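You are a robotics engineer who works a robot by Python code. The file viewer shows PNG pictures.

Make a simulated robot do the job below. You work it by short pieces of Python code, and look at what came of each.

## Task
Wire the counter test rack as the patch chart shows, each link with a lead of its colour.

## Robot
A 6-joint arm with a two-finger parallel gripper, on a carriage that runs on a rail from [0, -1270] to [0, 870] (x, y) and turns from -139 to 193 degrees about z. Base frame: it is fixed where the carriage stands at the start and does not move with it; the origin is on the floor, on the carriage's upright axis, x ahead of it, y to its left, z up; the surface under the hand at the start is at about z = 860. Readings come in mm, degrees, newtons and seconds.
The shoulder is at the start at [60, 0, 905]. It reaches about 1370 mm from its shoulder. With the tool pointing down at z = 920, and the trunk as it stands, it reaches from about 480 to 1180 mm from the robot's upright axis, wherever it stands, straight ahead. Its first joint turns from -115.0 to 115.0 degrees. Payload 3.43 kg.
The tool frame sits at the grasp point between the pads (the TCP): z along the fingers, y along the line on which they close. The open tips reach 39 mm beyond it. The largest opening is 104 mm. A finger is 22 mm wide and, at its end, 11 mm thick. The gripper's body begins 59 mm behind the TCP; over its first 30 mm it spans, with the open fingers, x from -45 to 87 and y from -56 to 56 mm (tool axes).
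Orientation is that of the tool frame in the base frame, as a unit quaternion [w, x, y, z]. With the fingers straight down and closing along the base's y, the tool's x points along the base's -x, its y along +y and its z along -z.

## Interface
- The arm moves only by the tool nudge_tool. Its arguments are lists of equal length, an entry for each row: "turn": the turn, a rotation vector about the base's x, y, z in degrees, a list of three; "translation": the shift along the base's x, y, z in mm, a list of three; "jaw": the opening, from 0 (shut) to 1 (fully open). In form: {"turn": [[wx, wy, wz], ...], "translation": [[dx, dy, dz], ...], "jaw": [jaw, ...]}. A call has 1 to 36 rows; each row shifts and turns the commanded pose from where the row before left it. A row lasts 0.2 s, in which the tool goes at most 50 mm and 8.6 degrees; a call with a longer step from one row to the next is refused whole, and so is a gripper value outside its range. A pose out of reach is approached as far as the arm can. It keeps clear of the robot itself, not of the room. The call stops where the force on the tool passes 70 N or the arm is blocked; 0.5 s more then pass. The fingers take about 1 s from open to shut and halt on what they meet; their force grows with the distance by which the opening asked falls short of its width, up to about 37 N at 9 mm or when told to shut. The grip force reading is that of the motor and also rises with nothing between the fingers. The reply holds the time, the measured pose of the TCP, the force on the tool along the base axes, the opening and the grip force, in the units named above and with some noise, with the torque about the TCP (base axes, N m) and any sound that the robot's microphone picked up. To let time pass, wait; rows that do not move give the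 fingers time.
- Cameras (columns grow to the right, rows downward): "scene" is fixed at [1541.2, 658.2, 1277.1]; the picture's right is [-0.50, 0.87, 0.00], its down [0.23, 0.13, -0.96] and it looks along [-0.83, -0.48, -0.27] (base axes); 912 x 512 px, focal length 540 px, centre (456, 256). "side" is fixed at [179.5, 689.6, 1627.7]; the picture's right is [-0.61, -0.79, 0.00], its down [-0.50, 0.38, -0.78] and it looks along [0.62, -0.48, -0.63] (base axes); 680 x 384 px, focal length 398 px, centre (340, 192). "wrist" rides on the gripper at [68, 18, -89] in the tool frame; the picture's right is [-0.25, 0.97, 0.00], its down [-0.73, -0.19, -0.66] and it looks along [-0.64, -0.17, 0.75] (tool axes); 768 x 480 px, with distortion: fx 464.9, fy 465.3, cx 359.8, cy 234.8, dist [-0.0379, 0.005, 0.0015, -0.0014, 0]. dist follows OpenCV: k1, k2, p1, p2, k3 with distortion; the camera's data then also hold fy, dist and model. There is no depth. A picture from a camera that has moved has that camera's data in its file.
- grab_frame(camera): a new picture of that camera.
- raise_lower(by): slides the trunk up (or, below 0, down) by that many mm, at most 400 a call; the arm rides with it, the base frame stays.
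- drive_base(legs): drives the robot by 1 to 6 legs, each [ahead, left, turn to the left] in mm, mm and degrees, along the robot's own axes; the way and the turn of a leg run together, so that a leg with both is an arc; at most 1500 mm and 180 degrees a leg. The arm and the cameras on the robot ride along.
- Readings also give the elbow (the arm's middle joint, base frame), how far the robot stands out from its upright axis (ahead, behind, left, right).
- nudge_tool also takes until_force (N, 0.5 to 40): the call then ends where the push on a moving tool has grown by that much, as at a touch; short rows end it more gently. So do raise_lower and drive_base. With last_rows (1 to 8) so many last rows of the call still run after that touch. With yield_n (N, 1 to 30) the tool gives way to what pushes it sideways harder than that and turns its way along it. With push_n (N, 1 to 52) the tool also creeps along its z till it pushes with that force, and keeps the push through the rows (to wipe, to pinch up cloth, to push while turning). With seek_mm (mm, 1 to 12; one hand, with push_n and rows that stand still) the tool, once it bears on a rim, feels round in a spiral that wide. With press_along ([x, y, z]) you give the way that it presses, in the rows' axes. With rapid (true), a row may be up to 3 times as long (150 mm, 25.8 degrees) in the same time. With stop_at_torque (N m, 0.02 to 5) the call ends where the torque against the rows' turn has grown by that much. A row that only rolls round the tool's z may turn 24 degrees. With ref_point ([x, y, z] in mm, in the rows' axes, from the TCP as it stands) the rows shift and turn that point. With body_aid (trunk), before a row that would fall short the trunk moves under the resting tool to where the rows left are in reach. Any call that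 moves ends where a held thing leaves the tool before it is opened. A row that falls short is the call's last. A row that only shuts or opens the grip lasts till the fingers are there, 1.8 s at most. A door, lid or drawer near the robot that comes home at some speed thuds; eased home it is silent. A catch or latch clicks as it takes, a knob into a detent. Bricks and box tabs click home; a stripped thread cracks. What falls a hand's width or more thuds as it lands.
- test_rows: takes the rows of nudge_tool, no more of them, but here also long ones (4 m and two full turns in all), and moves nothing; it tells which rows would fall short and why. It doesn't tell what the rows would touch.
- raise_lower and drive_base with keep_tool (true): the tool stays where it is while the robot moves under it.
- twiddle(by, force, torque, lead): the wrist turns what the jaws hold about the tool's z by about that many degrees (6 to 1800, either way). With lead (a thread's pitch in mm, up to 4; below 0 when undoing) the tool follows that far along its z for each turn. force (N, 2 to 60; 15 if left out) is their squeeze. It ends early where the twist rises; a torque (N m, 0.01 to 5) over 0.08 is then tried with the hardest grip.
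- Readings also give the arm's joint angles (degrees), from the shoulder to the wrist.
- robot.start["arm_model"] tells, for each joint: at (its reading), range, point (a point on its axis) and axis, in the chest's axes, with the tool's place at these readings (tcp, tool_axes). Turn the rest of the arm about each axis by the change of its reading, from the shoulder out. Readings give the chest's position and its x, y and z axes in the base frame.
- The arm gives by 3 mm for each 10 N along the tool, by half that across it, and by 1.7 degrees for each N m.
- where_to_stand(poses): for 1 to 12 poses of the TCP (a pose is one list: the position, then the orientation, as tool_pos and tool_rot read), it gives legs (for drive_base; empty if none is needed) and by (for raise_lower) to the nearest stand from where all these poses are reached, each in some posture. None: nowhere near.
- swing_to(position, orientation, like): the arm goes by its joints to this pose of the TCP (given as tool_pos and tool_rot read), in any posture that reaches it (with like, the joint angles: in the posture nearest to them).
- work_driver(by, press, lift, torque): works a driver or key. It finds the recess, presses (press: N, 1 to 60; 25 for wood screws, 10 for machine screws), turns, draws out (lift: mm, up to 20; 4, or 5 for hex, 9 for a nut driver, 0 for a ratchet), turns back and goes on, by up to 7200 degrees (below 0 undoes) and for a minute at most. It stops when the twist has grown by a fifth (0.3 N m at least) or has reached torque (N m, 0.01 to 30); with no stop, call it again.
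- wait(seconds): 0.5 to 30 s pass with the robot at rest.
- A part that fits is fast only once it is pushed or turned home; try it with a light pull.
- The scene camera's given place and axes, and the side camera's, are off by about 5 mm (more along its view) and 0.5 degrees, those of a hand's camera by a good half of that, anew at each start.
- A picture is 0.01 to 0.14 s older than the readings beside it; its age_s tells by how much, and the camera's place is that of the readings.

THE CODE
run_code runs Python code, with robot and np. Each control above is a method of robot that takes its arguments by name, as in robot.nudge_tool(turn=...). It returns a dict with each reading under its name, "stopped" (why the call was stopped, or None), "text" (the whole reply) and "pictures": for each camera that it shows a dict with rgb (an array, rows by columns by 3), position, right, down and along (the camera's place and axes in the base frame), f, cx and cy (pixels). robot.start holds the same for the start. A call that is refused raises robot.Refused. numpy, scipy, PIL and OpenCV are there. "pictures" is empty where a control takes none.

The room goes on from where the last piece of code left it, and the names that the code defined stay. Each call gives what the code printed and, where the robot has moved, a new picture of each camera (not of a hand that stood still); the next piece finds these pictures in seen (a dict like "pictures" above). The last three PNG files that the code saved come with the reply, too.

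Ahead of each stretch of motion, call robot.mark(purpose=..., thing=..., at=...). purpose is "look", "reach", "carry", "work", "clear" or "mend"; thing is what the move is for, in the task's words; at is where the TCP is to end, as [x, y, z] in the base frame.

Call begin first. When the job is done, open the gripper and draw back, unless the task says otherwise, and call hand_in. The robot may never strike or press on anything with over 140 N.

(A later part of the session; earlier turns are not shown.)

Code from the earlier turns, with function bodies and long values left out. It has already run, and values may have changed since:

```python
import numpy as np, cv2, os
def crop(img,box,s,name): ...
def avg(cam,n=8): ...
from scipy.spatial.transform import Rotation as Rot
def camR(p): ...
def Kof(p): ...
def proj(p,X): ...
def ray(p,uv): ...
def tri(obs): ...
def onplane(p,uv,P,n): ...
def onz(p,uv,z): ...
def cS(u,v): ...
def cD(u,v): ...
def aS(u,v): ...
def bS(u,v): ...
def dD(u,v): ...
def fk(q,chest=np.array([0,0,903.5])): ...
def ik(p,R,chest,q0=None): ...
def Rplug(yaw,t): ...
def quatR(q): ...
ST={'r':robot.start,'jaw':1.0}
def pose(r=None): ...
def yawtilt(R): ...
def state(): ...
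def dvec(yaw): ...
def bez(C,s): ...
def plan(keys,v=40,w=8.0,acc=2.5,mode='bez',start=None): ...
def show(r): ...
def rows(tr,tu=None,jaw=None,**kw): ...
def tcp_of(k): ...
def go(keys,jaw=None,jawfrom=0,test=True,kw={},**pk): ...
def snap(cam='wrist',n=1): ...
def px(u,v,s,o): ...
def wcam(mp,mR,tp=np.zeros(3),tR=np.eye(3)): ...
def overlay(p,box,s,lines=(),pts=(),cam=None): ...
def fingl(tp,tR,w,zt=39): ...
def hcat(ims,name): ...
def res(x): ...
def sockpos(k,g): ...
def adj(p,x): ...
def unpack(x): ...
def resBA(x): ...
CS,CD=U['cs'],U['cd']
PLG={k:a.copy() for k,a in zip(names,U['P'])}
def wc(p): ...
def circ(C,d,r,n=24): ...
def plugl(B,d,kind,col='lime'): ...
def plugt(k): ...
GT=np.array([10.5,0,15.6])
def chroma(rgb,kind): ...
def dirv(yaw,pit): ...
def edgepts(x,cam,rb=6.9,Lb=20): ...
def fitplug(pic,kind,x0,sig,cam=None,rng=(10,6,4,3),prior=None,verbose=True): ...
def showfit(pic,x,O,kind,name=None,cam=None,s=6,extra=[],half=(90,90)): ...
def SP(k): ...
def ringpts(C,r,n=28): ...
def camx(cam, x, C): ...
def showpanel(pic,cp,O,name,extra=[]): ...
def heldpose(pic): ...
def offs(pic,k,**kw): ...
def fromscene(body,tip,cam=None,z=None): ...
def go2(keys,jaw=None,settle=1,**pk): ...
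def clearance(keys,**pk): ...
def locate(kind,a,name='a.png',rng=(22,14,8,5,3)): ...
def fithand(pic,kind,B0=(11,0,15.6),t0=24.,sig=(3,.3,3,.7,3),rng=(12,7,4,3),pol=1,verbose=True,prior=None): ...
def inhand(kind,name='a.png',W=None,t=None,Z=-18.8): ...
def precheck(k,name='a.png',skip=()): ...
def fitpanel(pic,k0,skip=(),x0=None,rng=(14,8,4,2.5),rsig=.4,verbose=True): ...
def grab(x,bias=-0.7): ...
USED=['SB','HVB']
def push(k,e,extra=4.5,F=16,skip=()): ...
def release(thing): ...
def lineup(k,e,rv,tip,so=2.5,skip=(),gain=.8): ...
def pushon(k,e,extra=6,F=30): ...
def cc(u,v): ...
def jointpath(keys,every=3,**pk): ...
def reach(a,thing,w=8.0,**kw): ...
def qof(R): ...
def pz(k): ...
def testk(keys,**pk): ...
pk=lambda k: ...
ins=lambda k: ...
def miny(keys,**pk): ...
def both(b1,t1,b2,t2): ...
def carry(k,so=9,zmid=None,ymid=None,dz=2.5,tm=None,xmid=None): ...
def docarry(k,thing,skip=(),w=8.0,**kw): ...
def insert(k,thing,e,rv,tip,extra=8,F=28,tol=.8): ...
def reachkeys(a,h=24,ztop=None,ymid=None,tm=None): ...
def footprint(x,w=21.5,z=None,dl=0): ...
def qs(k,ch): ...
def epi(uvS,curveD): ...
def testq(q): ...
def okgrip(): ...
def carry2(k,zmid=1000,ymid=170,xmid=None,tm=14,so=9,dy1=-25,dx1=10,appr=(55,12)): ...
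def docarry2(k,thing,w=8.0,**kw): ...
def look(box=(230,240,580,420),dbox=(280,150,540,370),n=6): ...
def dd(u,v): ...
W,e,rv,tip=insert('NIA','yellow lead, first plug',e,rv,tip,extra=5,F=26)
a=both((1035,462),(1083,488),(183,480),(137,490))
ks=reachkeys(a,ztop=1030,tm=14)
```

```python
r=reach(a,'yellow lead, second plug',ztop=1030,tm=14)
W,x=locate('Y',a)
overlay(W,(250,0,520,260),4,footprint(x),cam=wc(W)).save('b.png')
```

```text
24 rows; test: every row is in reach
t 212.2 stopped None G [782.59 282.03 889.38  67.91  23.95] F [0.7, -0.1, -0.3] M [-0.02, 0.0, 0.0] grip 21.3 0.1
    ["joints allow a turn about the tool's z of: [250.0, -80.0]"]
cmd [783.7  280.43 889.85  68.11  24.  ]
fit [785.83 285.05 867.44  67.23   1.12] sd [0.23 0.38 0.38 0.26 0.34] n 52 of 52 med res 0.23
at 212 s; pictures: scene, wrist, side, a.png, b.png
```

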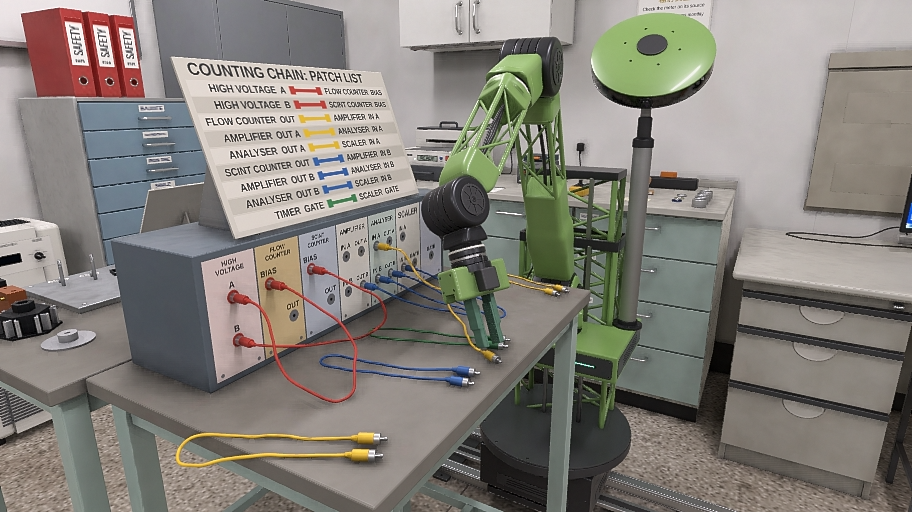

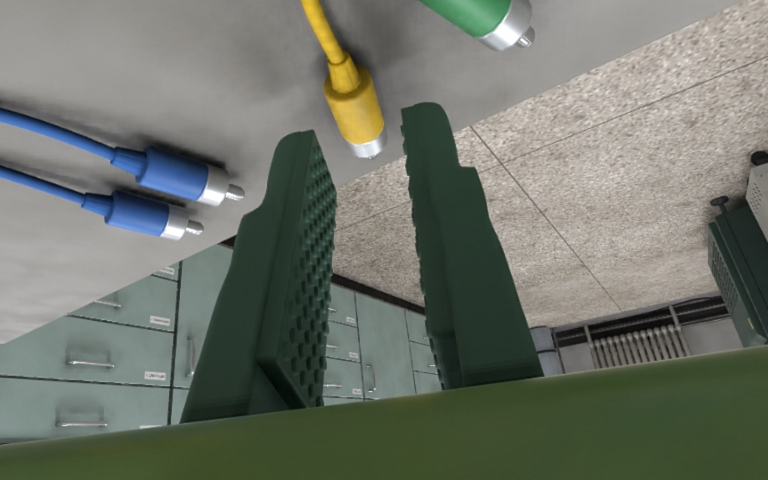

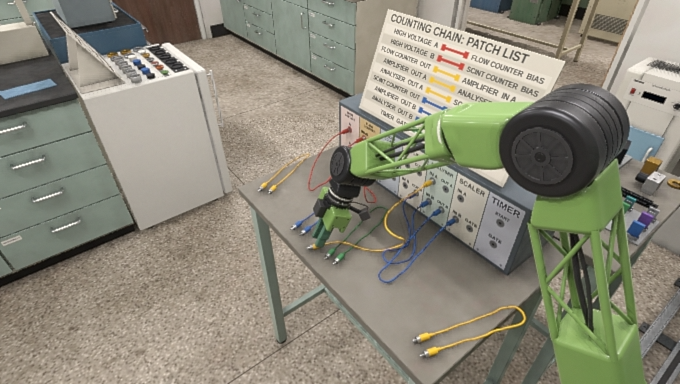

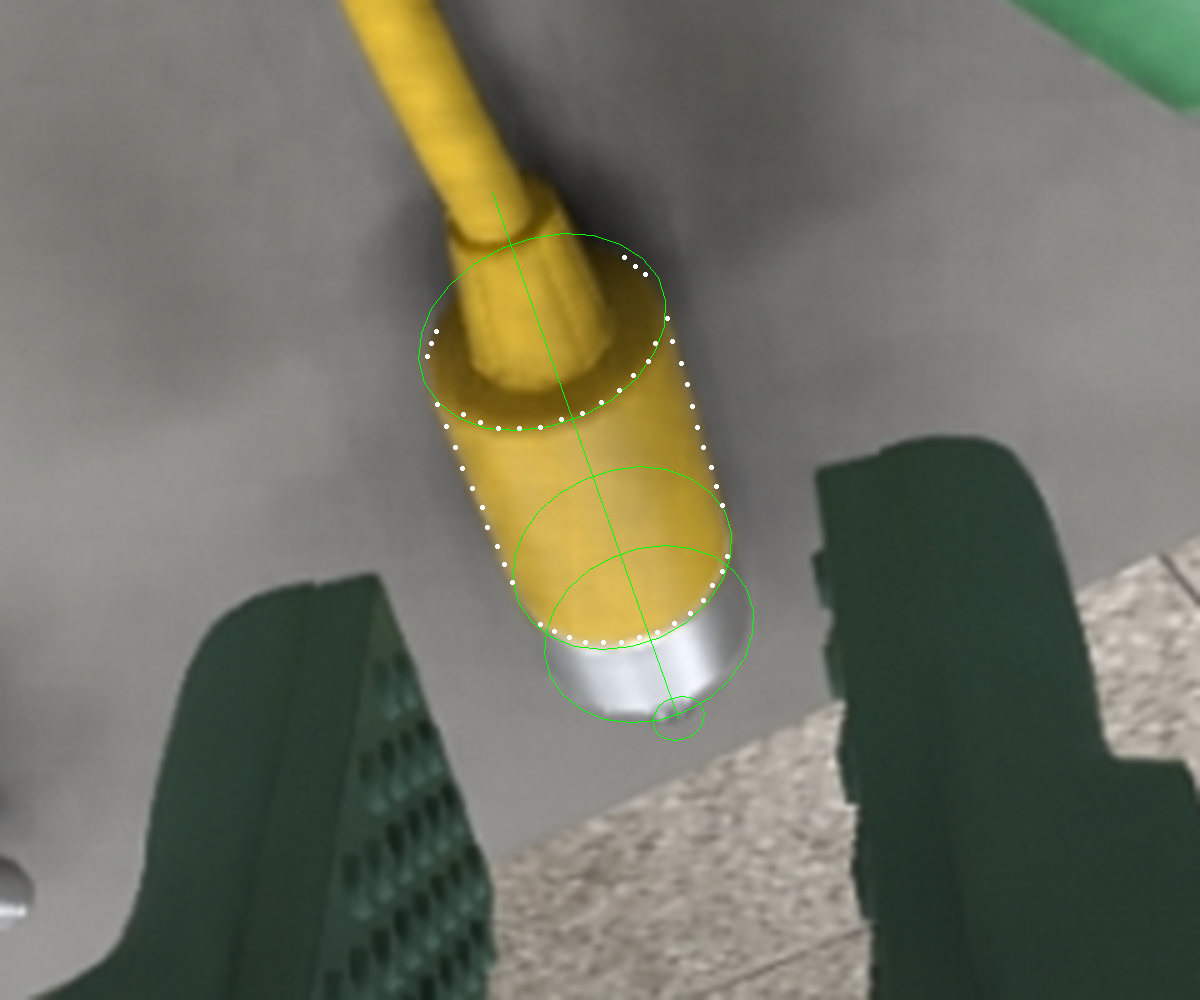

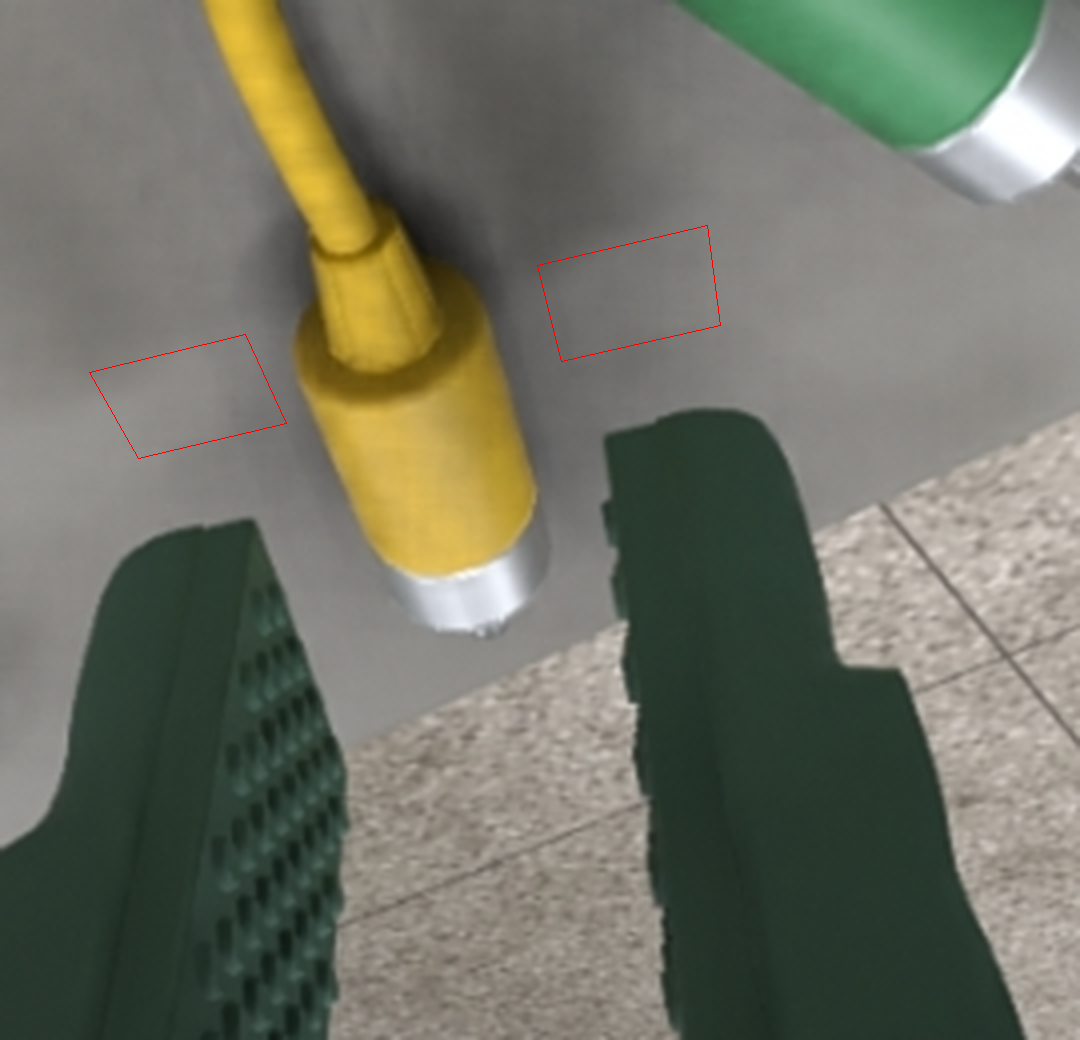

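```python
r=grab(x); W=inhand('Y'); assert okgrip()
ks=carry2('AOA',zmid=1025,ymid=190,dy1=-15,dx1=10,xmid=790); print(np.round(ks,0)); print(testk(ks))
W,e,rv,tip=docarry2('AOA','yellow lead, second plug',zmid=1025,ymid=190,dy1=-15,dx1=10,xmid=790)
```

```text
t 215.4 stopped None G [786.14 285.24 868.08  67.49  23.97] F [-0.2, 2.4, 2.3] M [0.05, -0.01, -0.01] grip 13.8 36.8
    ["joints allow a turn about the tool's z of: [250.0, -80.0]", 'a touch in row 8; it went on from row 11']
hand fit: lat -0.05 d -2.10 Z -19.46 yaw 0.04 t 25.46 sd [0.17 0.69 0.69 0.4  1.16] n 24 res 0.22
hand fit: lat -0.13 d -2.38 Z -18.98 yaw -0.07 t 24.13 sd [0.06 0.24 0.15 0.25 0.25] n 24 res 0.44
[ 9.71  0.05 16.45] 24.13 -2.18
[[ 796.  270.  986.   60.   24.]
 [ 790.  190. 1045.  -11.   14.]
 [ 738.   88. 1009.  -90.   24.]
 [ 738.   33.  997.  -90.   24.]]
every row is in reach
[132. 132. 130. 127. 126. 125. 124. 124. 124. 124. 123. 122. 121. 114. 106.  98.  91.  85.  76.  65.  52.  35.  18.  10.]
23 rows; test: every row is in reach
t 220.6 stopped None G [737.82  33.21 997.15 -89.98  24.42] F [0.4, -0.9, -0.6] M [0.0, 0.0, -0.01] grip 13.8 37.2
    ['mean force: [-0.1, 0.08, -0.33]', "joints allow a turn about the tool's z of: [70.0, -270.0]"]
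cmd [737.71  33.18 996.79 -90.    24.13]
panel [-0.4   1.16  1.15 -0.01 -0.13 -0.11] sd [0.03 0.06 0.04] SO:12/0.24 AIA:28/0.13 AOA:9/0.12 AIB:28/0.13 NOA:28/0.13 CIA:28/0.12 CG:7/0.11 s4+:6/0.12
tip to socket [-0.53 -7.86 -1.91] turn [ 0.28 -0.   -0.12]
cam in tool [ 66.71  18.4  -90.11]
at 221 s; pictures: scene, wrist, side, a.png, b.png
```

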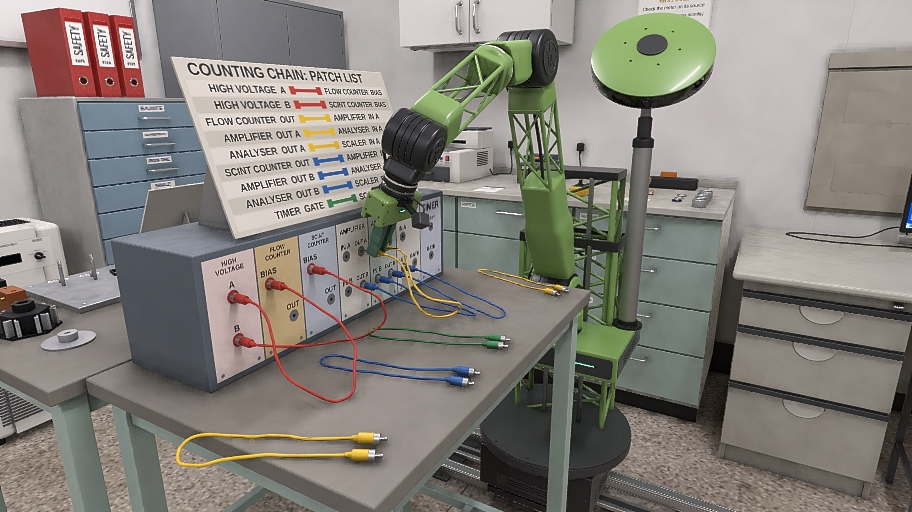

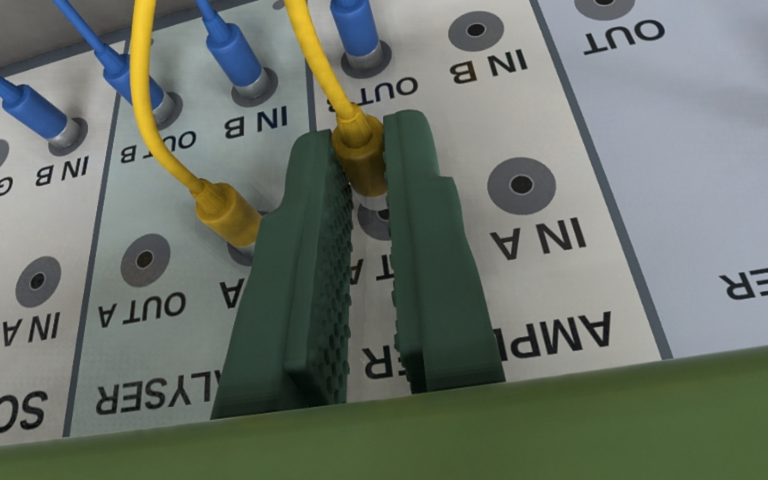

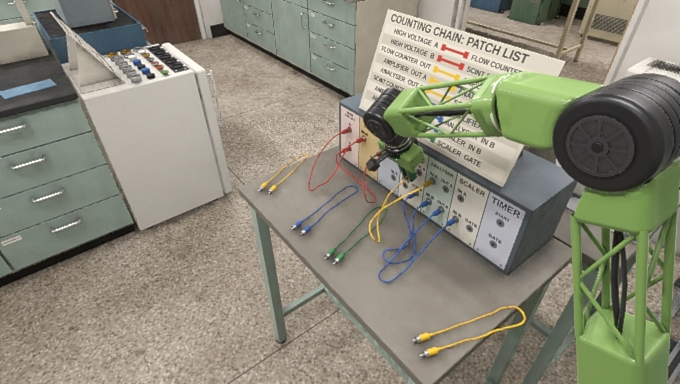

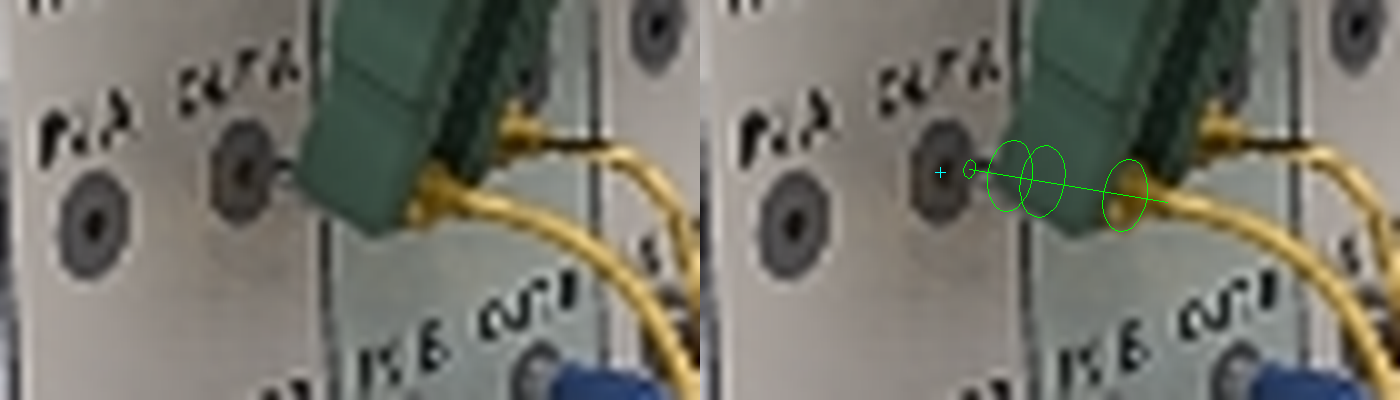

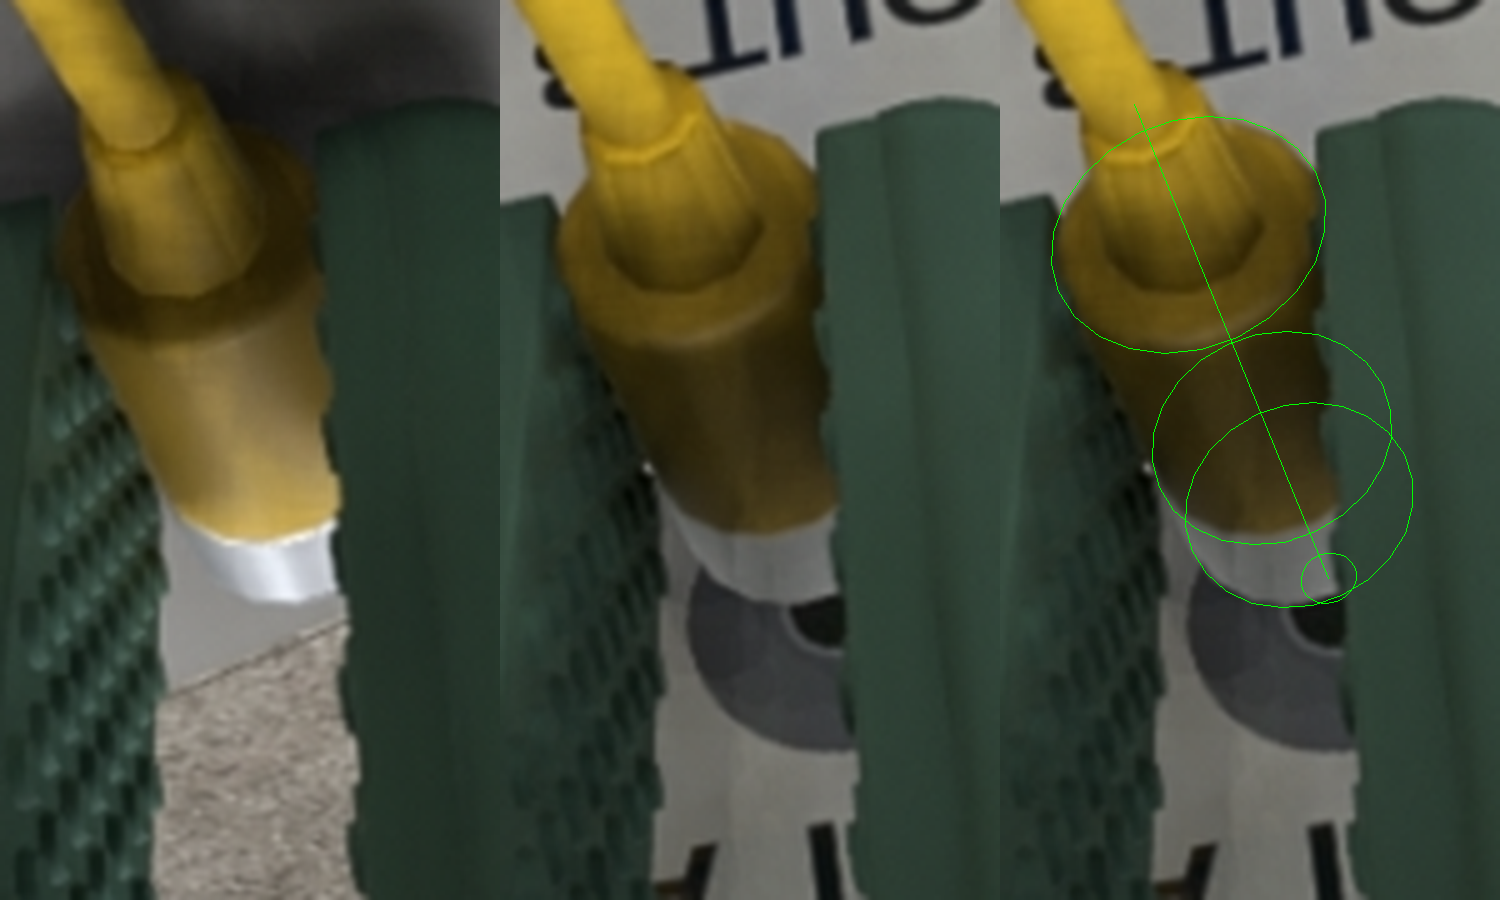

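```python
W,e,rv,tip=insert('AOA','yellow lead, second plug',e,rv,tip,extra=5,F=26)
```

```text
t 221.8 stopped None G [737.34  26.34 994.66 -89.89  24.32] F [-0.2, -0.4, 0.4] M [-0.04, -0.02, -0.04] grip 13.8 37.1
    ['mean force: [0.07, 0.06, -0.54]', "joints allow a turn about the tool's z of: [70.0, -270.0]"]
panel [-0.1  -0.82  1.27  0.03 -0.2  -0.02] sd [0.03 0.06 0.04] SO:10/0.25 AIA:28/0.25 AOA:9/0.12 AIB:28/0.13 NOA:28/0.12 CIA:28/0.13 s4-:7/0.15
tip to socket [ 0.2  -2.98  0.78] turn [ 0.22 -0.   -0.13]
   asked [-0.42 -4.36 -1.53] got [-0.72 -4.89 -2.68]
t 223.7 stopped None G [737.86  15.1  996.39 -90.11  23.84] F [1.8, 13.8, 3.0] M [0.25, 0.0, 0.04] grip 13.8 37.2
    ["joints allow a turn about the tool's z of: [70.0, -270.0]", 'heard: snap']
panel [ 0.01  0.79  2.29  0.08 -0.07 -0.04] sd [0.04 0.07 0.05] AIA:28/0.13 AIB:11/0.14 NOA:28/0.13 CIA:12/0.14 s4-:14/0.12
tip to socket [-0.06  9.88  0.39] turn [-0.21  0.    0.07]
overshoot 5.121921095592631
at 224 s; pictures: scene, wrist, side, b.png
```

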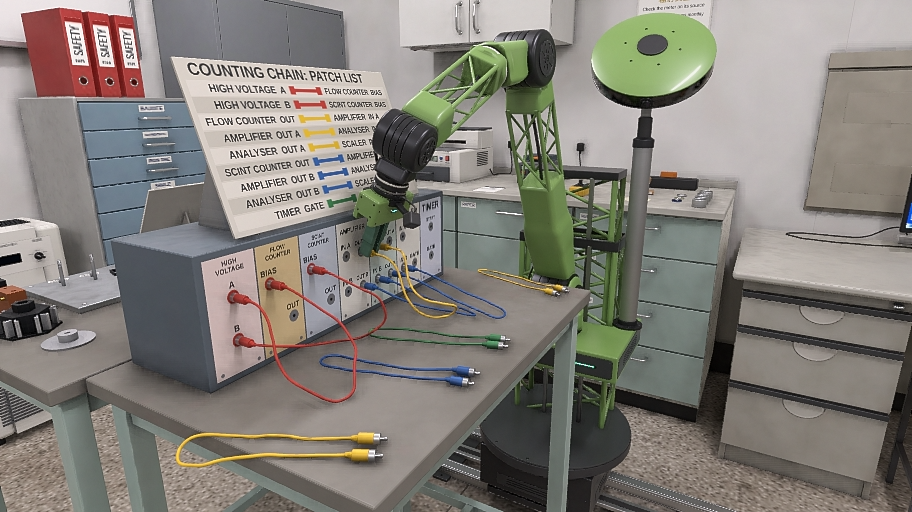

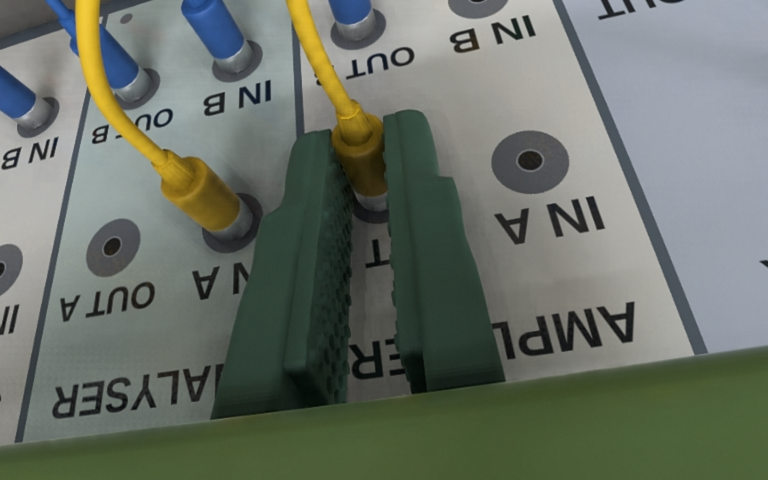

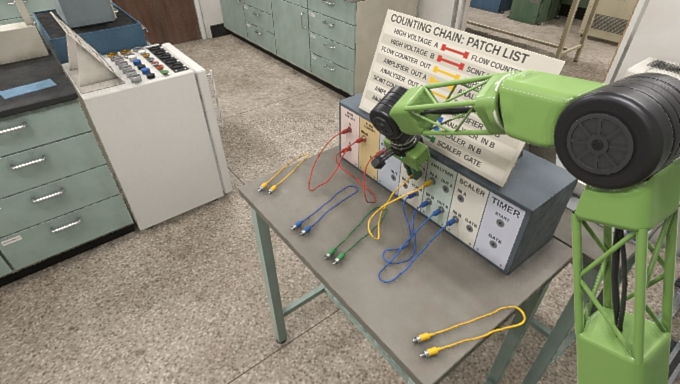

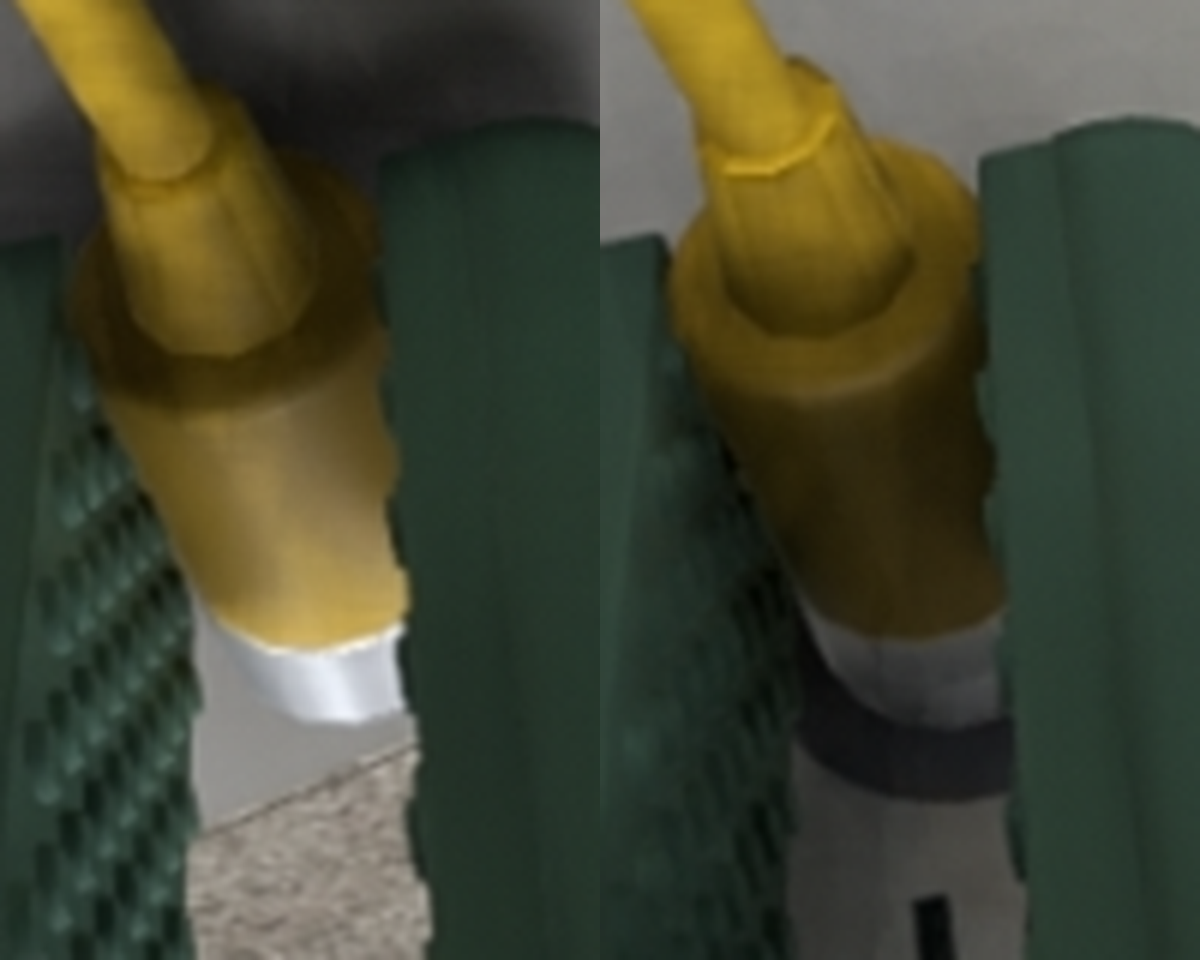

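```python
USED.append('AOA'); r=release('yellow lead, second plug'); S,D=look(); print(PLG)
```

```text
t 224.5 stopped None G [736.36  14.66 996.36 -89.93  24.26] F [-0.1, -0.8, -0.4] M [0.0, -0.03, 0.03] grip 21.2 0.1
    ["joints allow a turn about the tool's z of: [70.0, -270.0]"]
{'Y1a': array([1109.46,  268.13,  117.34]), 'Y1b': array([1079.11,  252.3 ,  117.48]), 'R1a': array([1012.06,  194.69,   91.31]), 'R1b': array([977.93, 194.37,  91.77]), 'B1a': array([893.25, 278.19, 105.4 ]), 'B1b': array([859.79, 270.91, 102.87]), 'Y2a': array([860.67, 165.61,  75.65]), 'Y2b': array([831.1 , 178.44,  79.34]), 'G1a': array([752.44, 269.7 , 106.96]), 'G1b': array([719.7 , 260.7 , 105.38]), 'B2a': array([690.26, 177.19,  89.99]), 'B2b': array([656.1 , 177.51,  90.84]), 'R2a': array([614.55, 193.83,  93.28]), 'R2b': array([579.66, 192.13,  92.28]), 'B3a': array([513.25, 215.94,  75.61]), 'B3b': array([478.63, 224.23,  73.93]), 'Y3a': array([430.47, 258.77,  71.37]), 'Y3b': array([398.29, 270.26,  71.16])}
at 225 s; pictures: scene, wrist, side, c.png, d.png
```

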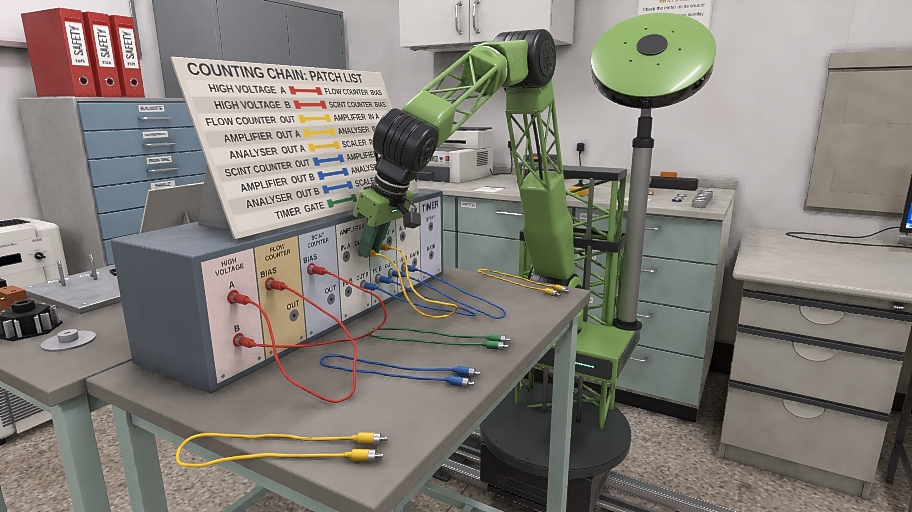

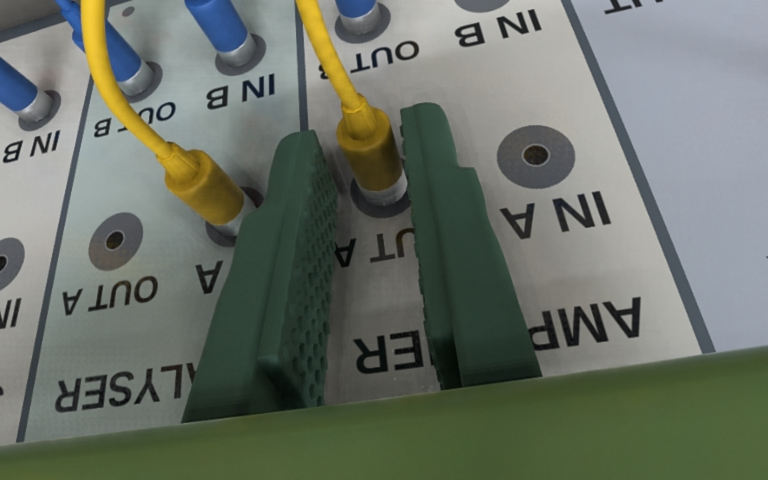

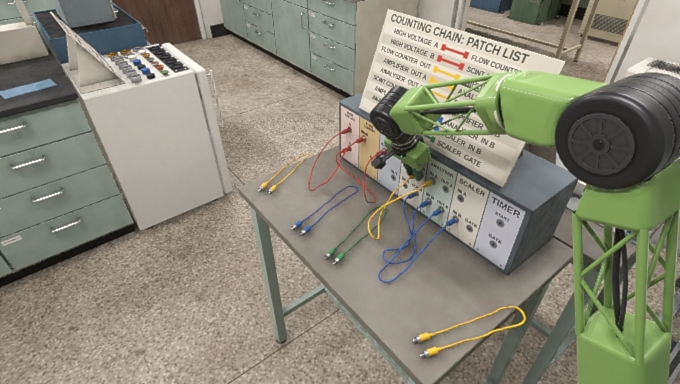

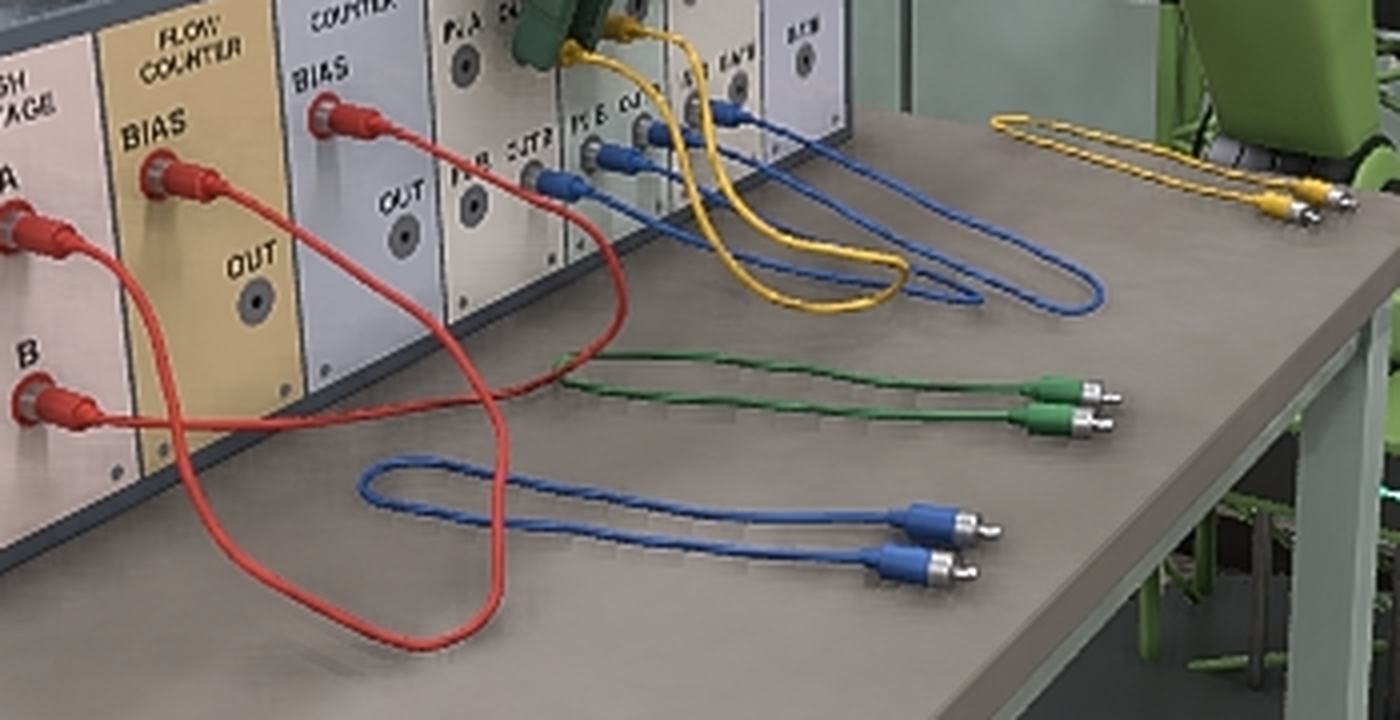

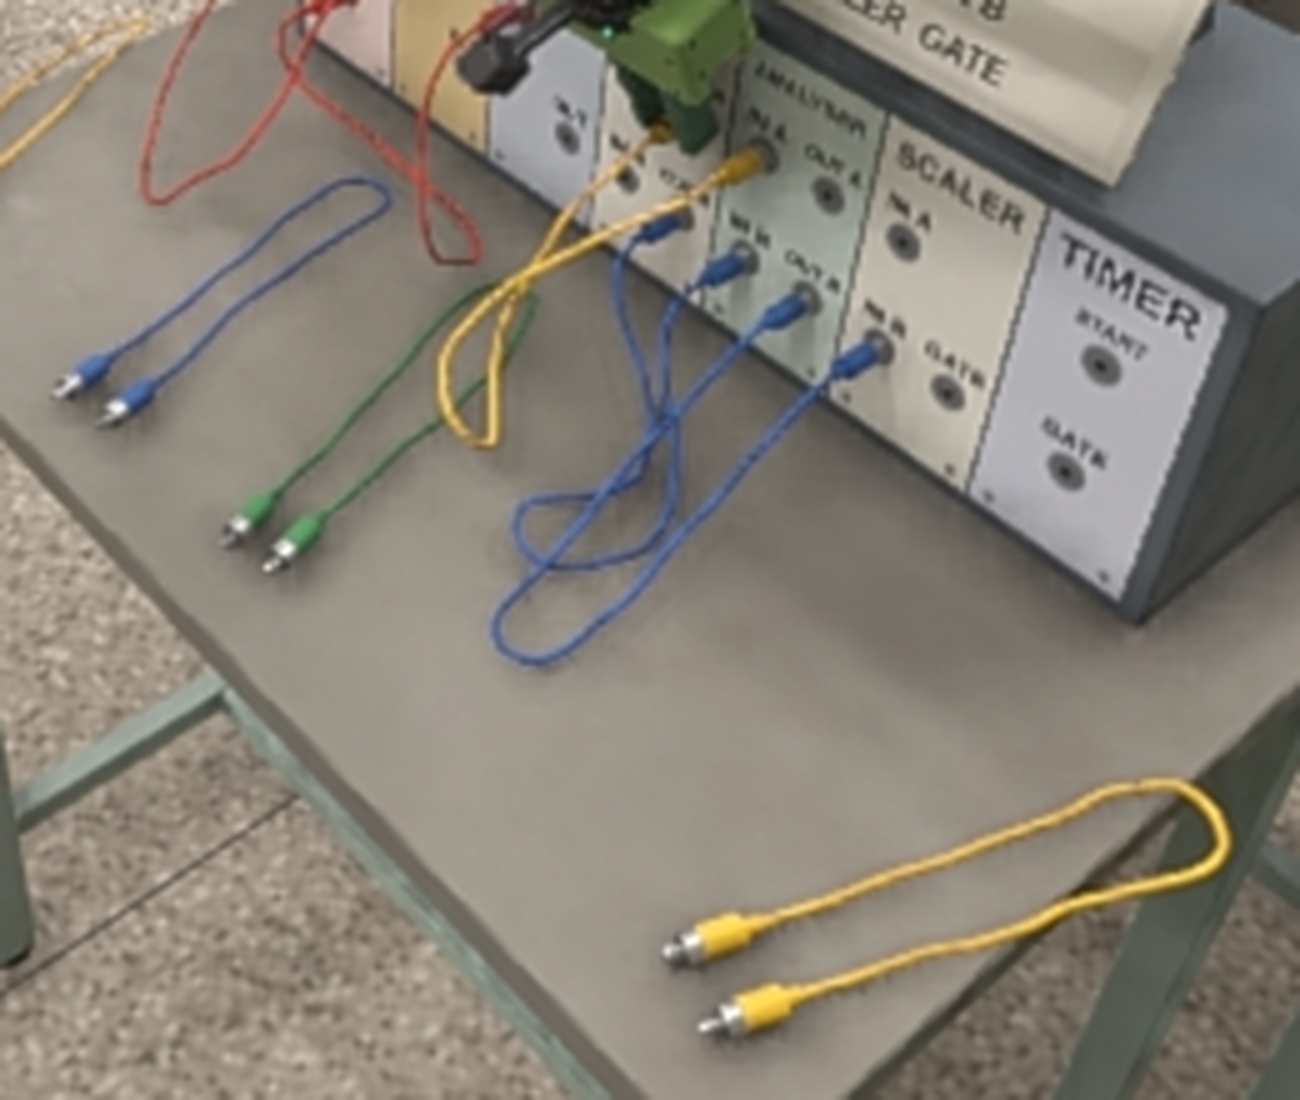

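```python
for c_,d_ in [((905,268),(445,400)),((830,310),(492,440)),((870,300),(480,445)),((800,245),(465,325))]:
    print(tri([(CS,cc(*c_)),(CD,dd(*d_))]))
a=both((1050,420),(1112,424),(257,510),(222,543)); print(a)
b=both((1058,390),(1122,398),(303,533),(265,568)); print(b)
print(ST['r']['text'])
```

```text
(array([714.33, 184.  , 909.66]), [1.98, 1.43])
(array([709.43, 147.16, 872.67]), [2.83, 2.04])
(array([703.16, 163.64, 880.9 ]), [1.44, 1.05])
(array([742.17, 145.21, 921.99]), [1.2, 0.84])
[752.59 270.64 110.94] [751.03 268.66 104.37] z 865.8 [0.38, 0.25]
[751.81 269.65 106.67]
[721.04 259.48 102.53] [723.52 259.64 102.73] z 866.8 [0.05, 0.03]
[722.28 259.56 102.66]
time: 224.5
tool_pos: [736.5, 11.5, 1014.9]
tool_rot: [0.146, 0.69, 0.692, -0.151]
wrist_force: [-0.1, -0.8, -0.4]
moment: [0.0, -0.03, 0.03]
grip_width: 21.2
grip_force: 0.1
joint angles: [4.6, 17.0, 0.0, 99.0, -26.8, 65.1, 97.3]
elbow: [306.9, 132.5, 1372.2]
joints allow a turn about the tool's z of: [70.0, -270.0]
trunk travel left (down, up): [-339.0, 651.0]
robot x, y, heading: [1.0, 152.5, 0.4]
stands out: [796.0, 275.0, 952.0, 1650.0]
chest position: [-0.4, 148.7, 723.7]
chest axes: [[1.0, 0.0051, 0.0], [-0.0051, 1.0, 0.0], [0.0, 0.0, 1.0]]
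at 225 s; pictures: none, as the robot has not moved
```

```python
def chain(paths,start=None):
    """dry-run several key lists one after the other with long rows"""
    s=start; P=[];Rr=[]
    for ks in paths:
        tr,tu,PP,RR=plan(ks,start=s); s=ks[-1]
        k=max(1,int(np.ceil(len(PP)/(34/len(paths))))); idx=sorted(set(list(range(len(PP)-1,0,-k))))
        if not P: P.append(PP[0]); Rr.append(RR[0])
        for i in idx: P.append(PP[i]); Rr.append(RR[i])
    P=np.array(P); Rr=Rot.concatenate(Rr)
    tr=np.diff(P,axis=0); tu=np.degrees((Rr[1:]*Rr[:-1].inv()).as_rotvec())
    t=robot.test_rows(turn=tu.tolist(),translation=tr.tolist(),jaw=[ST['jaw']]*len(tr))['text']
    return t,[np.r_[p+R.as_matrix()@GT,yawtilt(R.as_matrix())].round(0) for p,R in zip(P[1:],Rr[1:])]
k1=reachkeys(a,ztop=1030,tm=14); print(testk(k1))
k2=[[752,285,1000,100,24],[690,290,1060,-20,14],[500,200,1030,-85,14],[483,90,940,-90,24],[483,32,927,-90,24]]
t,pts=chain([k1,k2]); print(t)
for i,p_ in enumerate(pts): print(i+1,p_)
```

```text
every row is in reach
every row is in reach
1 [ 736.   35. 1020.  -87.   23.]
2 [ 738.   77. 1036.  -71.   21.]
3 [ 739.  107. 1039.  -55.   19.]
4 [ 740.  132. 1038.  -39.   18.]
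5 [ 742.  154. 1035.  -24.   18.]
6 [ 743.  174. 1030.   -8.   18.]
7 [ 744.  191. 1024.    8.   18.]
8 [ 746.  207. 1016.   24.   18.]
9 [ 748.  222. 1006.   40.   18.]
10 [749. 235. 994.  55.  19.]
11 [751. 246. 978.  71.  20.]
12 [752. 255. 957.  87.  21.]
13 [754. 262. 920. 103.  23.]
14 [753. 265. 890. 107.  24.]
15 [753. 266. 898. 106.  24.]
16 [746. 273. 939.  94.  23.]
17 [735. 274. 964.  78.  22.]
18 [721. 273. 982.  62.  21.]
19 [705. 270. 994.  47.  20.]
20 [ 688.  265. 1004.   31.   19.]
21 [ 669.  257. 1010.   15.   19.]
22 [ 649.  248. 1014.   -1.   18.]
23 [ 626.  235. 1015.  -16.   18.]
24 [ 601.  220. 1013.  -32.   18.]
25 [ 574.  199. 1007.  -48.   18.]
26 [544. 171. 995. -63.  19.]
27 [511. 127. 973. -79.  20.]
28 [485.  62. 938. -89.  23.]
29 [483.  32. 927. -90.  24.]
at 225 s; pictures: scene, wrist, side
```

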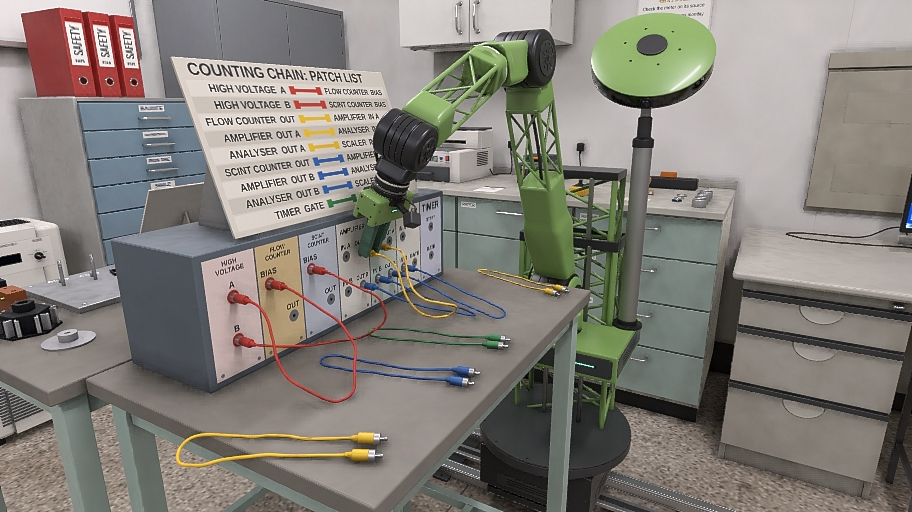

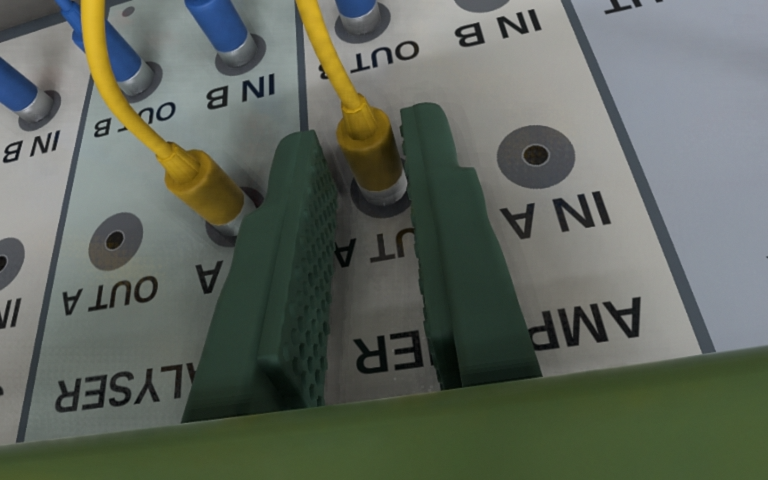

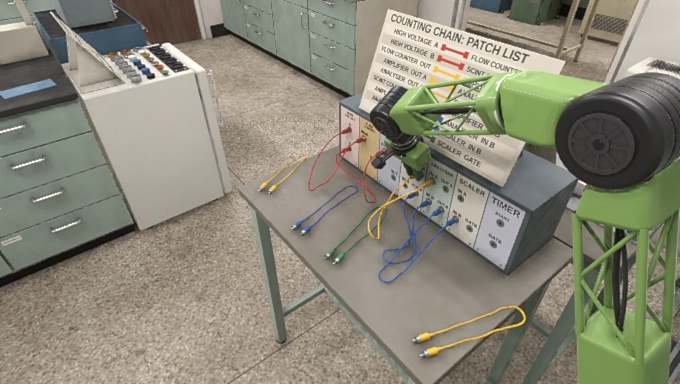

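```python
r=reach(a,'green lead, first plug',ztop=1030,tm=14)
W,x=locate('G',a)
overlay(W,(250,0,520,260),4,footprint(x),cam=wc(W)).save('b.png')
```

```text
28 rows; test: every row is in reach
t 230.4 stopped None G [753.38 266.16 889.08 106.37  24.04] F [0.6, -0.2, -0.7] M [0.0, 0.0, -0.02] grip 21.2 0.0
    ["joints allow a turn about the tool's z of: [290.0, -50.0]"]
cmd [753.24 264.86 889.85 106.67  24.  ]
fit [752.16 270.   867.17 107.12   1.04] sd [0.07 0.39 0.35 0.28 0.34] n 52 of 52 med res 0.22
at 230 s; pictures: scene, wrist, side, a.png, b.png
```

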